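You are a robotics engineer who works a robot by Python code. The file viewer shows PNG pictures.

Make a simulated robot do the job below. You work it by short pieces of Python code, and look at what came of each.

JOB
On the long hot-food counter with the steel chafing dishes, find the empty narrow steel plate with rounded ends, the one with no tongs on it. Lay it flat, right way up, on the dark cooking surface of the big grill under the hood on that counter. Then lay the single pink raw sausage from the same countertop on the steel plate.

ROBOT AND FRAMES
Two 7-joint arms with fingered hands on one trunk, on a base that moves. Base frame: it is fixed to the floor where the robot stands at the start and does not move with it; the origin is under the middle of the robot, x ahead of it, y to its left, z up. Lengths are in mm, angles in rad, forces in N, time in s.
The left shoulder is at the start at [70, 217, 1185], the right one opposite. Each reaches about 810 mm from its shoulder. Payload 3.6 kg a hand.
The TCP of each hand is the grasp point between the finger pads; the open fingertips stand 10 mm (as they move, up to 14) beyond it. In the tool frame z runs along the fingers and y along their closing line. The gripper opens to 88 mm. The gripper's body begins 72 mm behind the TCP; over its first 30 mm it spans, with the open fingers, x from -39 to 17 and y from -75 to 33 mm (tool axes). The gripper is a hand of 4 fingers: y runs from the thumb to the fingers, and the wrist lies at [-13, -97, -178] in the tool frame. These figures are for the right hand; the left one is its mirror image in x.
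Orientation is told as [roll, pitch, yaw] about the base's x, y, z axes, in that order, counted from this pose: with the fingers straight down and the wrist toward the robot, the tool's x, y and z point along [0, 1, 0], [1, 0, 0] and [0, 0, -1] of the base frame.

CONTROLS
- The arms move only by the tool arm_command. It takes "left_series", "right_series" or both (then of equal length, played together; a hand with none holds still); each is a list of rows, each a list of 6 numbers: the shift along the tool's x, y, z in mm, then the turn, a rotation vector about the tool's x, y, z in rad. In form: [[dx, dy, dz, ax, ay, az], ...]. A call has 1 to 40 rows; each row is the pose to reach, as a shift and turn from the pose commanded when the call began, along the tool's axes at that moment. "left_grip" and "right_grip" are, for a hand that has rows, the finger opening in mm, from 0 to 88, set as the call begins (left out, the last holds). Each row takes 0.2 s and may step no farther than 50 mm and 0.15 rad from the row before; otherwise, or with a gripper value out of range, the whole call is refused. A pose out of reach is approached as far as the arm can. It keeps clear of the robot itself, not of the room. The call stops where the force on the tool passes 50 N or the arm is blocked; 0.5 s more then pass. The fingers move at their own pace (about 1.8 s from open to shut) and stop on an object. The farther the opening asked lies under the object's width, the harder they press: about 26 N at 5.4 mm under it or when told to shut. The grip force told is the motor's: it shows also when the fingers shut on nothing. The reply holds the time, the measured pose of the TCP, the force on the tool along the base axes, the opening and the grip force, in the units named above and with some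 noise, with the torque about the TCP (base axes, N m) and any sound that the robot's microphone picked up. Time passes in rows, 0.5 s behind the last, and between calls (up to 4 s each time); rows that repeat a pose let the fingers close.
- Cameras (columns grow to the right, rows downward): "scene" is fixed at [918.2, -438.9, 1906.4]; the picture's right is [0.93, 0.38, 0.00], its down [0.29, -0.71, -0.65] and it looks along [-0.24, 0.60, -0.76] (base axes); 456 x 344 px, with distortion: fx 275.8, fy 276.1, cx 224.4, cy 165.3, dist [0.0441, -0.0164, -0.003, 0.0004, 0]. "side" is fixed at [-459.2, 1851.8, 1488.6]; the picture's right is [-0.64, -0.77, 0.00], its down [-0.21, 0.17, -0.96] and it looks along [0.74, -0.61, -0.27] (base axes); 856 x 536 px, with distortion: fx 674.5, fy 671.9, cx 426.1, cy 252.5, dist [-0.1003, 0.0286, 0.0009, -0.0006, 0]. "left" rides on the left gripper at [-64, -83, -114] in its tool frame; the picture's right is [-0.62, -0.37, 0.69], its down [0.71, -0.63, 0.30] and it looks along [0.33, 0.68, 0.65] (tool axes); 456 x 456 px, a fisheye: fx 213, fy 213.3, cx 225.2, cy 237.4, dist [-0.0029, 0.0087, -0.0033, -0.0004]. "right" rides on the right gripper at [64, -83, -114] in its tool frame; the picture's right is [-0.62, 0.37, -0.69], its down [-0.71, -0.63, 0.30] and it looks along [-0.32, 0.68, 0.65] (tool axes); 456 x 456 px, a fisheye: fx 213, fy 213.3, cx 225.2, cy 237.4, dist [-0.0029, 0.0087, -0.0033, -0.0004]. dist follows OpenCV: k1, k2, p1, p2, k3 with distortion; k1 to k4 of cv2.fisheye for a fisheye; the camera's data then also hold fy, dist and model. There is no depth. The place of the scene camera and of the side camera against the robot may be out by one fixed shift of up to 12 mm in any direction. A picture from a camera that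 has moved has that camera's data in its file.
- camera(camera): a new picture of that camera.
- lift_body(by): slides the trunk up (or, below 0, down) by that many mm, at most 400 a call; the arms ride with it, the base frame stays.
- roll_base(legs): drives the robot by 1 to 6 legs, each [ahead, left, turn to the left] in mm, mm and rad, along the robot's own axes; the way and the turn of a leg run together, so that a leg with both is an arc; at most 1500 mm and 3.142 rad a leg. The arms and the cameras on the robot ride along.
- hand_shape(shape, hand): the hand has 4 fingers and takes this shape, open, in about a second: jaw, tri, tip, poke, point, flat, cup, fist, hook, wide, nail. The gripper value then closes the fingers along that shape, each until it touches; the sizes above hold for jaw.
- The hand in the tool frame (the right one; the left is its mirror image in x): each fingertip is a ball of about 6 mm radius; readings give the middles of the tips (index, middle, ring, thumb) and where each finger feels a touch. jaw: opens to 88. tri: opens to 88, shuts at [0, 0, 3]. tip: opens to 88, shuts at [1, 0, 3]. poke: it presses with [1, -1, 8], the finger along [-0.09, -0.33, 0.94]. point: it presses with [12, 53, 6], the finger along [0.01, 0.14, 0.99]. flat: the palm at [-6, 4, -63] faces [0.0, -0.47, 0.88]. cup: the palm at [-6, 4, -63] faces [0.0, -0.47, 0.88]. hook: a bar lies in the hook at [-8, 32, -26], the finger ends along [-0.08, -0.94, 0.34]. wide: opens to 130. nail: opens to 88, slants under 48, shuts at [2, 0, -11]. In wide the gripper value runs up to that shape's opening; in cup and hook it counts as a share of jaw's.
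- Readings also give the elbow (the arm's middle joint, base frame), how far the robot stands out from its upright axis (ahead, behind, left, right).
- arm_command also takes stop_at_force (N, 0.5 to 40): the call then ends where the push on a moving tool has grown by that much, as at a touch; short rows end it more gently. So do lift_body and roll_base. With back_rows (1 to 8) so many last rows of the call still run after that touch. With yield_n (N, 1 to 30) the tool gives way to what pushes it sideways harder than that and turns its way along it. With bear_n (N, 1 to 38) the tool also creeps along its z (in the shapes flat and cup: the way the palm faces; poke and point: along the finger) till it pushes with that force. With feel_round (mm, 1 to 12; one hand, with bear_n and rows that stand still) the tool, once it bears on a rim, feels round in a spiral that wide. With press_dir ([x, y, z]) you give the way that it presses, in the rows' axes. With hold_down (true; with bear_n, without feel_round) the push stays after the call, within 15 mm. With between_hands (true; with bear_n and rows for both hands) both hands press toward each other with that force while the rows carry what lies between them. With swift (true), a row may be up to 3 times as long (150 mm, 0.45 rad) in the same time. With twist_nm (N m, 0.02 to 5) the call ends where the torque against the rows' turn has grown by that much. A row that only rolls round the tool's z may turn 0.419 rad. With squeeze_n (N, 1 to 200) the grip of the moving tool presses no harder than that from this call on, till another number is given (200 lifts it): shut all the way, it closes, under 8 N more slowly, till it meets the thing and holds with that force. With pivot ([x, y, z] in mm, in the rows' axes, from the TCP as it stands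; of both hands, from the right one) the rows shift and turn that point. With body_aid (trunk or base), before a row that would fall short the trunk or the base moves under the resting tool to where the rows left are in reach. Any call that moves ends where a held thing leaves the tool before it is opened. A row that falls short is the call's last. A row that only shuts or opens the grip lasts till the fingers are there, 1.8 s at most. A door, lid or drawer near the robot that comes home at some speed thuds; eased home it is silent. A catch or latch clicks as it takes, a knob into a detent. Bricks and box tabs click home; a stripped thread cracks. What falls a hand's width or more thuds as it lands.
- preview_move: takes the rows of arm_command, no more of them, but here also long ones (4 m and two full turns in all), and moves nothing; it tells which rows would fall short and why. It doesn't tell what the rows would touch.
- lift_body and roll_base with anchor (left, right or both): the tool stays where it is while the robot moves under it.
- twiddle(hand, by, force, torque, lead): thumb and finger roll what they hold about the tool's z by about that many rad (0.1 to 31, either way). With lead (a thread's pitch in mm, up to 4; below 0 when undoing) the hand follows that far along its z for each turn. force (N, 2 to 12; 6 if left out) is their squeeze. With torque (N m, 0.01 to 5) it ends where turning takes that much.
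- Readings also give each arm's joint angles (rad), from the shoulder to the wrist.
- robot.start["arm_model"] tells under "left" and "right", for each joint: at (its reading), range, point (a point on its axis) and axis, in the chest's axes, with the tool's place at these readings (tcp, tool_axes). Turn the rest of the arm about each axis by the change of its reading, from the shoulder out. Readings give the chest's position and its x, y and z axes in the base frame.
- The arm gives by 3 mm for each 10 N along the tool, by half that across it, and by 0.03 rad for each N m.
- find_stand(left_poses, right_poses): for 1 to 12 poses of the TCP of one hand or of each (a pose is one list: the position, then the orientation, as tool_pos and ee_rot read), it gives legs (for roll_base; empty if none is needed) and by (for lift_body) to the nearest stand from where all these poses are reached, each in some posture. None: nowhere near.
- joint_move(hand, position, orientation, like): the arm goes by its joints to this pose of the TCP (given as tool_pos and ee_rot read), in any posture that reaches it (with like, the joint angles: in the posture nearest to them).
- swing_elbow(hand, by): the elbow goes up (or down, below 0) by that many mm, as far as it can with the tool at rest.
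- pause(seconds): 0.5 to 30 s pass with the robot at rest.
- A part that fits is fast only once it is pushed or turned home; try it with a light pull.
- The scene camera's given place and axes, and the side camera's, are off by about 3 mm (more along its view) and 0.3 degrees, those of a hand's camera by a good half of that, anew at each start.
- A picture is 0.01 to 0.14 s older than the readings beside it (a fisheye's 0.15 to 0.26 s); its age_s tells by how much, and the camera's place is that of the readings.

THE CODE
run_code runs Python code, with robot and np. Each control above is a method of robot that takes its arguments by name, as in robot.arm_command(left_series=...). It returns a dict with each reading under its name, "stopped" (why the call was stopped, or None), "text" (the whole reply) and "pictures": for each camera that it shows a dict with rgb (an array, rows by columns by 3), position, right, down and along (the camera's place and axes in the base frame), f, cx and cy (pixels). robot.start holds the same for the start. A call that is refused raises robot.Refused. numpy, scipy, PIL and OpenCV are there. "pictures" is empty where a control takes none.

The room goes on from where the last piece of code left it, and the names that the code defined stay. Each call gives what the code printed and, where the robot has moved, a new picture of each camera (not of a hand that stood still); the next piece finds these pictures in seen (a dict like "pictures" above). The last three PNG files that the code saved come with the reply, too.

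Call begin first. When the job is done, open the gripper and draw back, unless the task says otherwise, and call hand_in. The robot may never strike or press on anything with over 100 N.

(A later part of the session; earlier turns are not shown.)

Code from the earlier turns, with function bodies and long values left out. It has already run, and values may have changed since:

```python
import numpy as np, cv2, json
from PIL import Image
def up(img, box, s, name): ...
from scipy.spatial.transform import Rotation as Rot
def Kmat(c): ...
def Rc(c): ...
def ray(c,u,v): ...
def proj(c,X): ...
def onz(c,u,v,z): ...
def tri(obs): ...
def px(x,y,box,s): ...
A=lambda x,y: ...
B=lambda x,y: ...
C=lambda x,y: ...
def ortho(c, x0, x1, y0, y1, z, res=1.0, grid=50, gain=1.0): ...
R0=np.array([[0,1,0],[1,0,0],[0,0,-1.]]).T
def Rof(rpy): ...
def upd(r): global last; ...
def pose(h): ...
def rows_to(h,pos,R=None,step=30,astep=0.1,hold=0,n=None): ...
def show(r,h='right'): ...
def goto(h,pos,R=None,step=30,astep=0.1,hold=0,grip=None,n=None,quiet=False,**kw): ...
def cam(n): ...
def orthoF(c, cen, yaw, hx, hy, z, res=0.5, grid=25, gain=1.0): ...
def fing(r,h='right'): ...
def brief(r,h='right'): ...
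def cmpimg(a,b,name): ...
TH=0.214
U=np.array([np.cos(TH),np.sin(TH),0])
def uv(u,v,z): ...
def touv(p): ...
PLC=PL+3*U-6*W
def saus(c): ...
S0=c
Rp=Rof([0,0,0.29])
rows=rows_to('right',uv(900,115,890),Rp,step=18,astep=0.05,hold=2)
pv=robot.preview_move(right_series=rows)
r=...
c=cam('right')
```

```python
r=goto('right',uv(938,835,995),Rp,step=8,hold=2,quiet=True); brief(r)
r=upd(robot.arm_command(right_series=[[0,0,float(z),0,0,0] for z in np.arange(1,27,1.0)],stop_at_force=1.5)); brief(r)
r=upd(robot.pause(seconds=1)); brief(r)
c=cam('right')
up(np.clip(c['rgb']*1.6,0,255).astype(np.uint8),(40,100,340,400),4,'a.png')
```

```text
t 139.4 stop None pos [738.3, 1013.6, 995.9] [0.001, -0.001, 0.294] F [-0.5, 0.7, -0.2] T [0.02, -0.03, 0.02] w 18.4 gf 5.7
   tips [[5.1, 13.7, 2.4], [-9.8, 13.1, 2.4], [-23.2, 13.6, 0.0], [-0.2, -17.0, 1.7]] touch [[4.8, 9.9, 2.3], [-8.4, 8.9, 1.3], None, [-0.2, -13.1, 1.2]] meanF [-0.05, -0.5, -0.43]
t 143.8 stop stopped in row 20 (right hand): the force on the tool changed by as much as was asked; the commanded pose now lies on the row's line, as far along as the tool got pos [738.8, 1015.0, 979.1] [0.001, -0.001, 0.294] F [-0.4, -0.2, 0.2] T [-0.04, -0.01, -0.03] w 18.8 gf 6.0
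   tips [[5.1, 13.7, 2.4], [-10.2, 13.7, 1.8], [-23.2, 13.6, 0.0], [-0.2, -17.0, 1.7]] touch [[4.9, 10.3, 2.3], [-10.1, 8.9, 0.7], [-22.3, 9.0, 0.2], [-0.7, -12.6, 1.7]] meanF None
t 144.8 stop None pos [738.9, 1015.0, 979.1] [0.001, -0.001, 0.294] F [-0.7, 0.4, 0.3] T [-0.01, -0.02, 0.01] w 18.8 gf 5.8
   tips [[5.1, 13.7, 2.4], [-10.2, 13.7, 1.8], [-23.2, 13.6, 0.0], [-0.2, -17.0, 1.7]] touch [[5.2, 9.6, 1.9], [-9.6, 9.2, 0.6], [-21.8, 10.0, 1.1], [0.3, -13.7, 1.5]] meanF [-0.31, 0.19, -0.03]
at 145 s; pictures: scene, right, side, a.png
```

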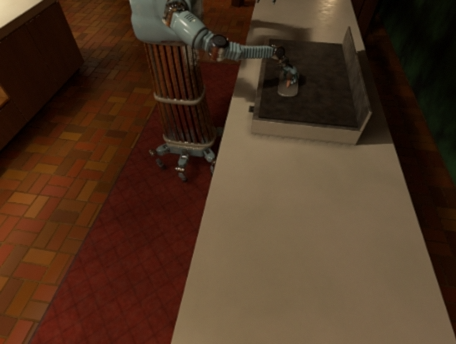

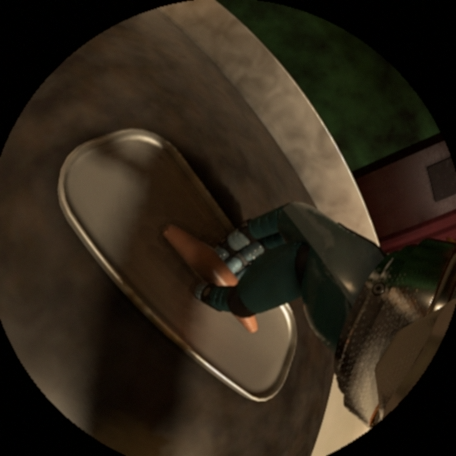

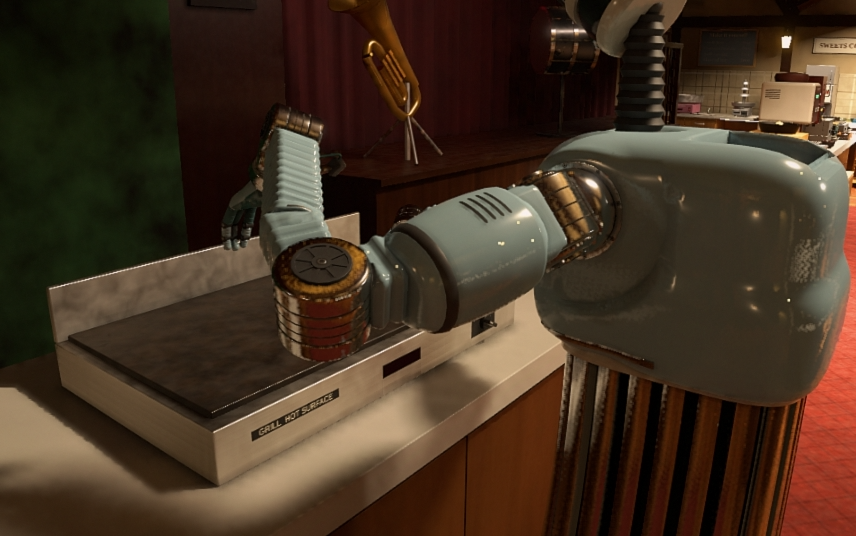

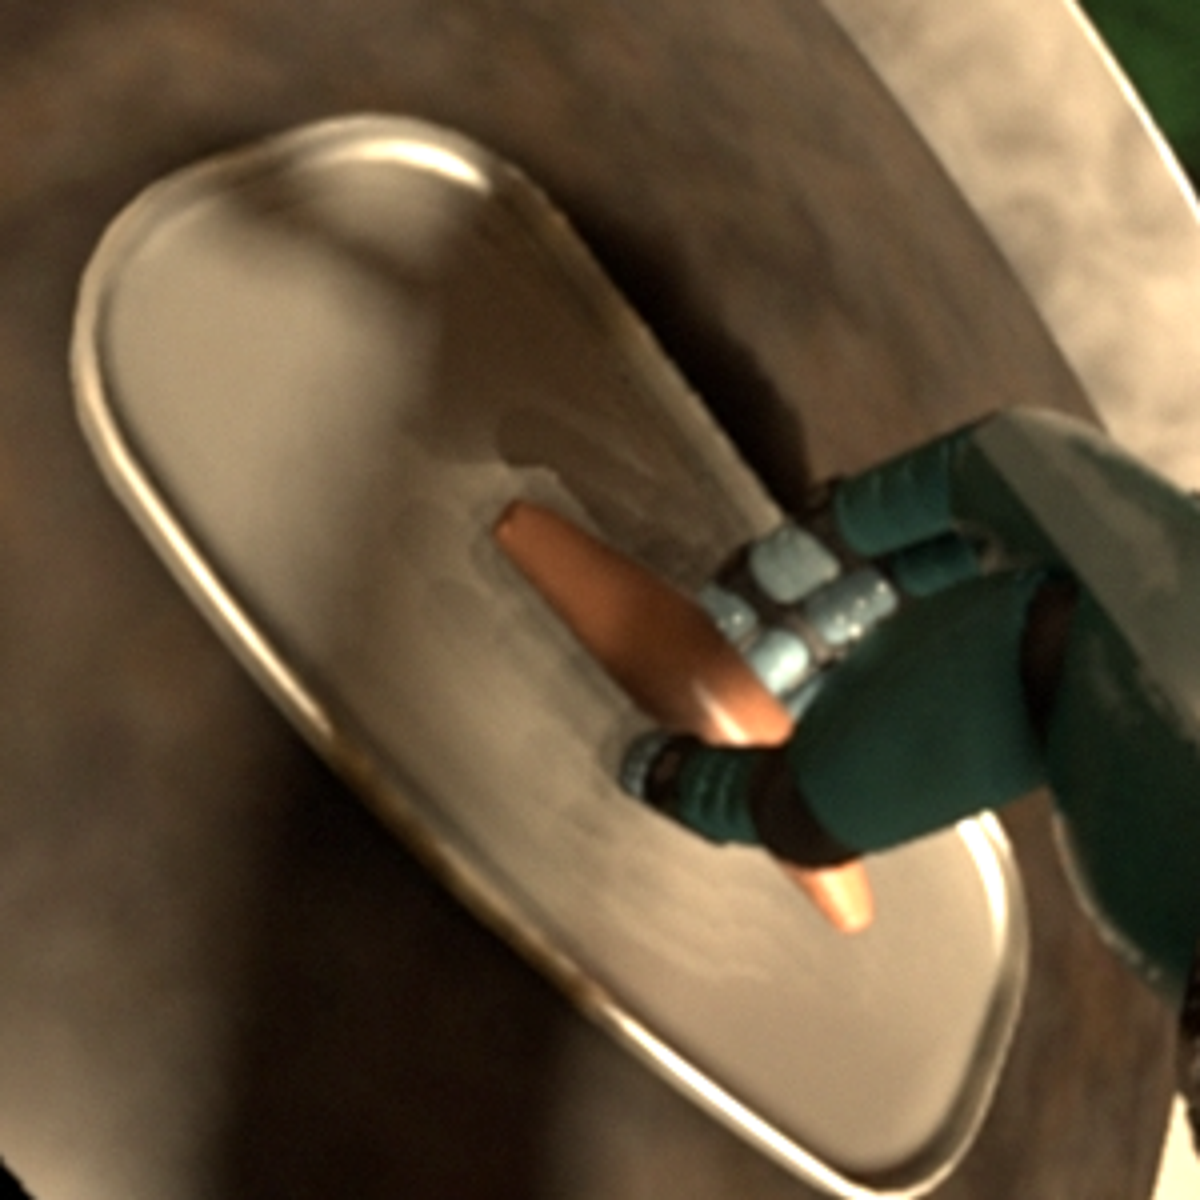

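```python
r=upd(robot.arm_command(right_series=[[0,0,-0.5,0,0,0]]*7,right_grip=46)); brief(r)
r=upd(robot.arm_command(right_series=[[0,0,-z,0,0,0] for z in (4,10,20,35,55,80,105,120,120)])); brief(r)
r=upd(robot.arm_command(right_series=[[0]*6]*6,right_grip=88)); brief(r)
c=cam('right')
Image.fromarray(orthoF(c,PLC,TH,220,170,977,res=0.4,gain=1.6)).save('a.png')
```

```text
t 147.5 stop None pos [739.0, 1015.0, 979.5] [0.001, -0.001, 0.294] F [-0.6, 0.2, 0.0] T [0.0, 0.03, -0.03] w 45.0 gf 0.1
   tips [[4.9, 27.7, 2.9], [-8.5, 28.4, 3.0], [-22.7, 29.4, -0.5], [0.4, -30.5, 3.2]] touch None meanF [0.08, -0.04, 0.07]
t 149.5 stop None pos [737.9, 1015.0, 1099.3] [0.001, -0.001, 0.294] F [-0.3, 0.4, 0.3] T [-0.04, -0.04, 0.02] w 45.0 gf 0.1
   tips [[4.9, 27.7, 2.9], [-8.5, 28.4, 3.0], [-22.7, 29.4, -0.5], [0.0, -28.4, 3.0]] touch None meanF None
t 155.6 stop None pos [738.1, 1014.7, 1098.9] [0.001, -0.001, 0.294] F [0.7, -0.5, -0.2] T [-0.01, 0.01, -0.01] w 82.0 gf 0.0
   tips [[5.3, 47.2, 2.7], [-9.5, 50.8, 3.2], [-23.4, 49.7, -0.8], [0.1, -50.7, 1.0]] touch None meanF [0.02, 0.11, 0.07]
at 156 s; pictures: scene, right, side, a.png
```

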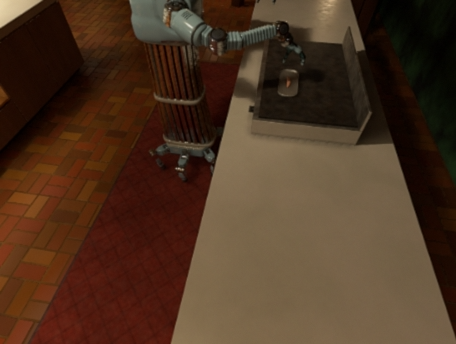

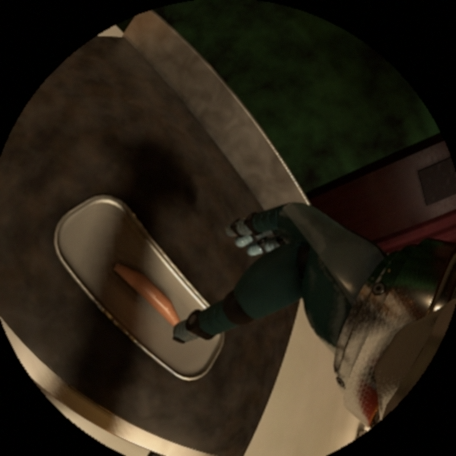

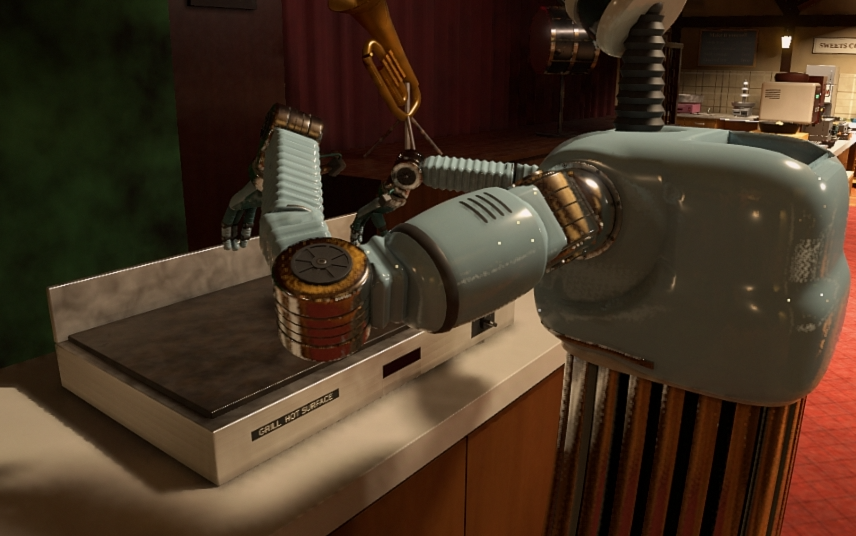

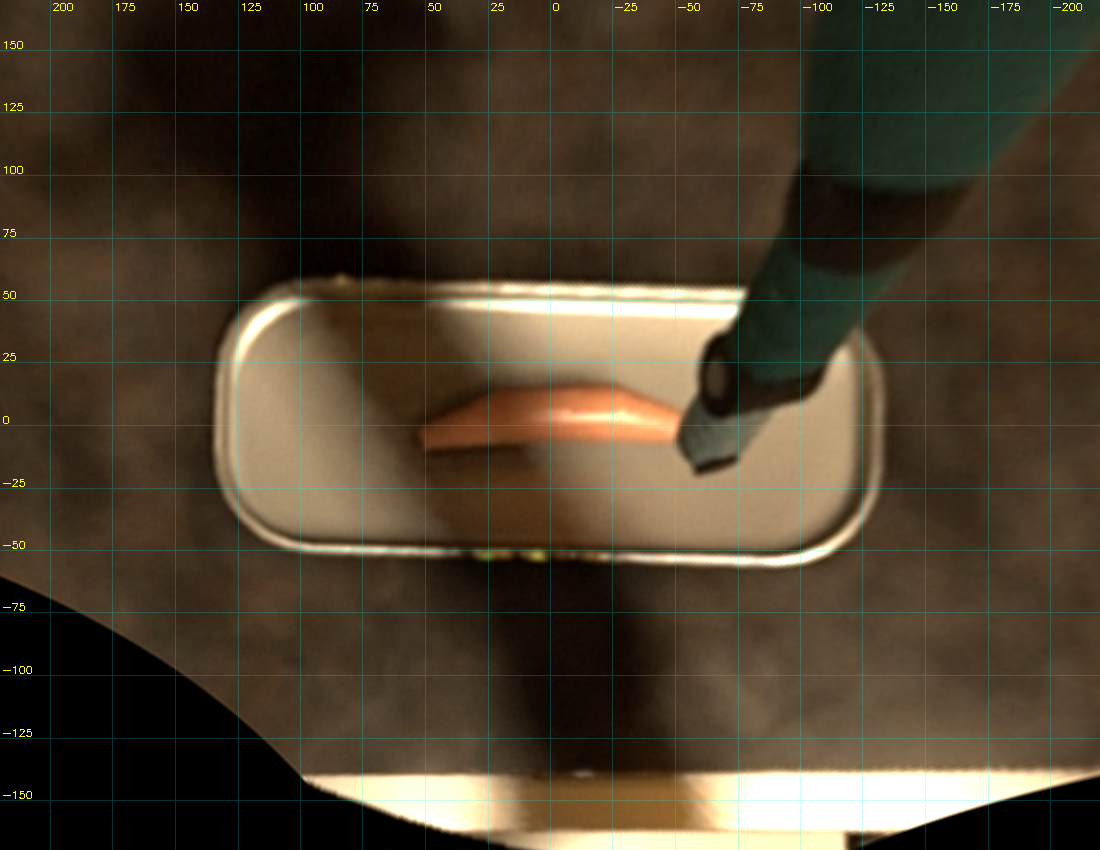

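```python
r=goto('right',uv(800,830,1200),Rof([0,0,TH]),step=25,hold=1,quiet=True); brief(r)
r=upd(robot.roll_base(legs=[[-230,0,0],[0,-750,0]])); print(r['stopped'],r['robot x, y, heading'],touv(r['right_tool_pos']),touv(r['left_tool_pos']))
p,_=pose('right')
Rup=Rot.from_euler('z',TH+0.2).as_matrix()@Rot.from_euler('y',-1.1).as_matrix()@R0
rows=rows_to('right',p+U*60+np.array([0,0,170]),Rup,step=25,astep=0.08,hold=3)
pv=robot.preview_move(right_series=rows); print(pv['text'])
if 'short' not in pv['text']:
    r=upd(robot.arm_command(right_series=rows)); brief(r)
c=cam('right')
def persp(c,yaw,pitch,f=330,w=1100,h=800,gain=1.8):
    al=np.array([np.cos(yaw)*np.cos(pitch),np.sin(yaw)*np.cos(pitch),np.sin(pitch)]); rt=np.array([np.sin(yaw),-np.cos(yaw),0]); dn=np.cross(al,rt)
    x,y=np.meshgrid(np.arange(w)-w/2,np.arange(h)-h/2)
    D=al*f+x.ravel()[:,None]*rt+y.ravel()[:,None]*dn
    q=proj(c,c['position']+D).astype(np.float32)
    im=cv2.remap(c['rgb'],q[:,0].reshape(h,w),q[:,1].reshape(h,w),cv2.INTER_CUBIC)
    return (255*np.clip(im/255.*gain,0,1)**0.8).astype(np.uint8)
Image.fromarray(persp(c,TH+0.5,0.1)).save('a.png')
up(np.clip(cam('side')['rgb']*1.3,0,255).astype(np.uint8),(290,240,530,350),5,'b.png')
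```

```text
t 159.8 stop None pos [605.9, 981.8, 1200.1] [0.0, -0.001, 0.209] F [-0.1, -0.1, -0.8] T [0.06, 0.01, -0.01] w 82.0 gf 0.0
   tips [[5.3, 47.2, 2.7], [-9.5, 50.8, 3.2], [-23.4, 49.7, -0.8], [-0.2, -49.4, 0.5]] touch None meanF None
None [-54.5, 258.6, 0.21] [ 567.1   85.  1200.1] [ 509.3  544.4 1222.6]
every row is in reach
right fingertips at the last pose, as now bent (base frame): [[615.0, 232.0, 1411.0], [622.0, 219.0, 1413.0], [625.0, 205.0, 1415.0], [575.0, 208.0, 1325.0]]
t 177.0 stop None pos [594.0, 218.6, 1369.8] [0.003, -1.094, 0.415] F [0.2, 0.3, 0.4] T [-0.03, 0.0, -0.01] w 82.1 gf 0.1
   tips [[5.3, 47.2, 2.7], [-9.5, 50.8, 3.2], [-23.4, 49.7, -0.8], [-0.2, -49.4, 0.5]] touch None meanF [-0.04, 0.19, 0.08]
at 179 s; pictures: scene, right, left, side, a.png, b.png
```

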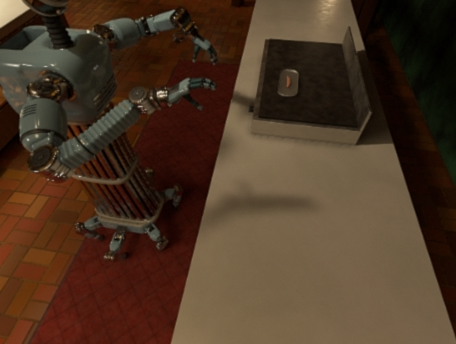

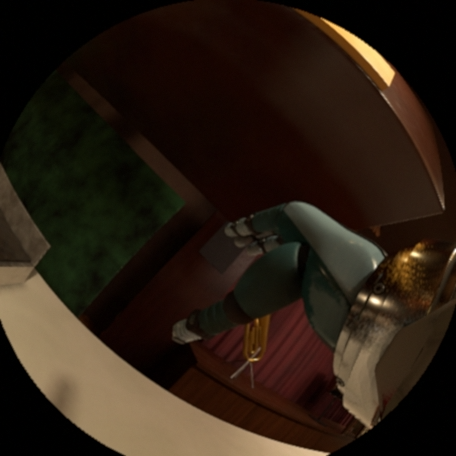

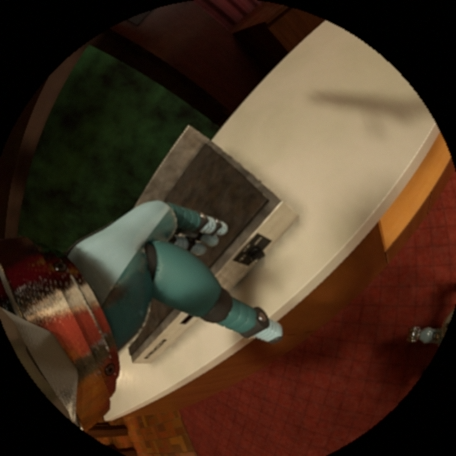

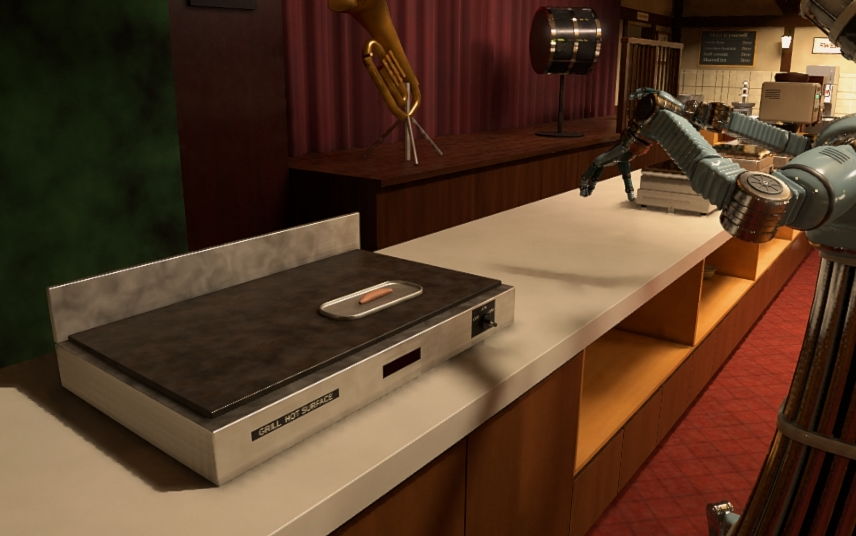

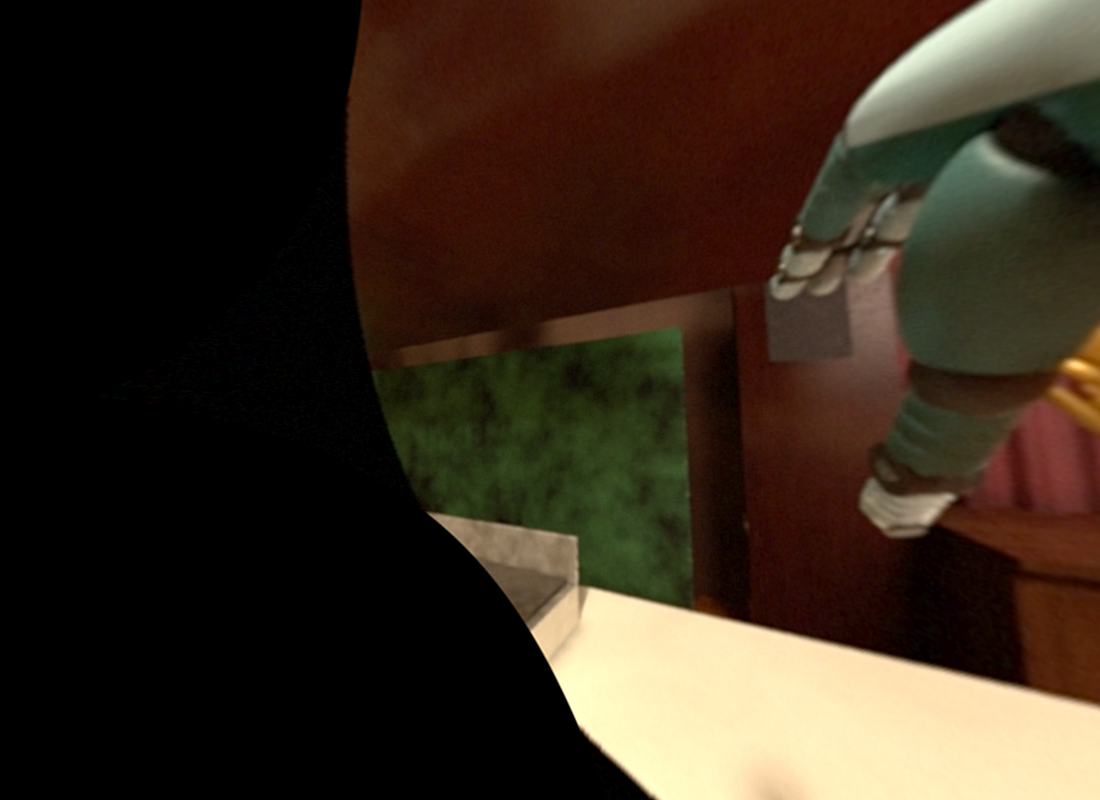

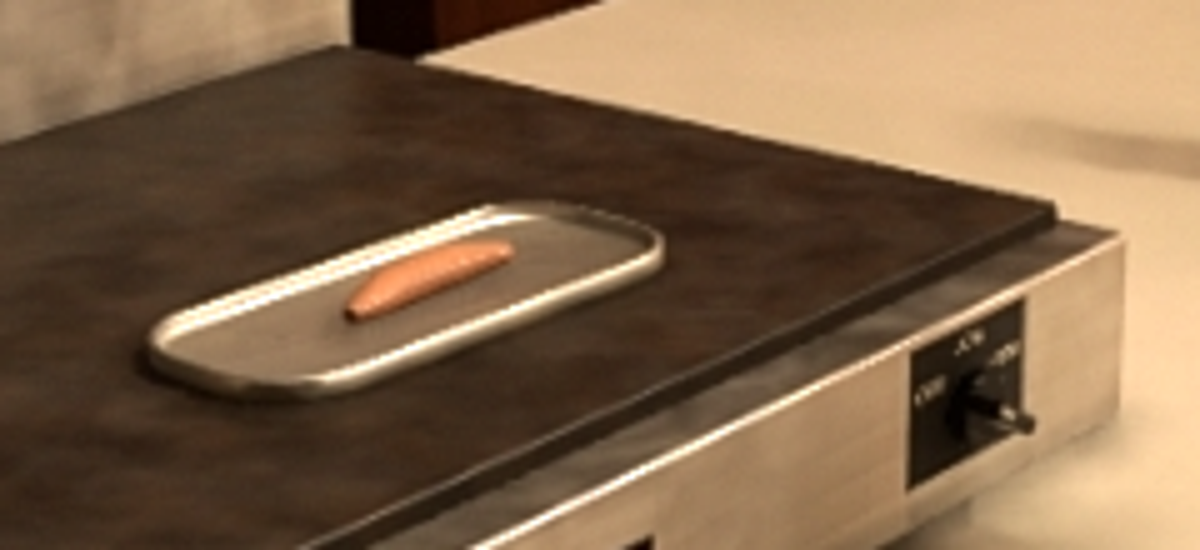

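Request:
hand_in()

```text
Handed in.
```

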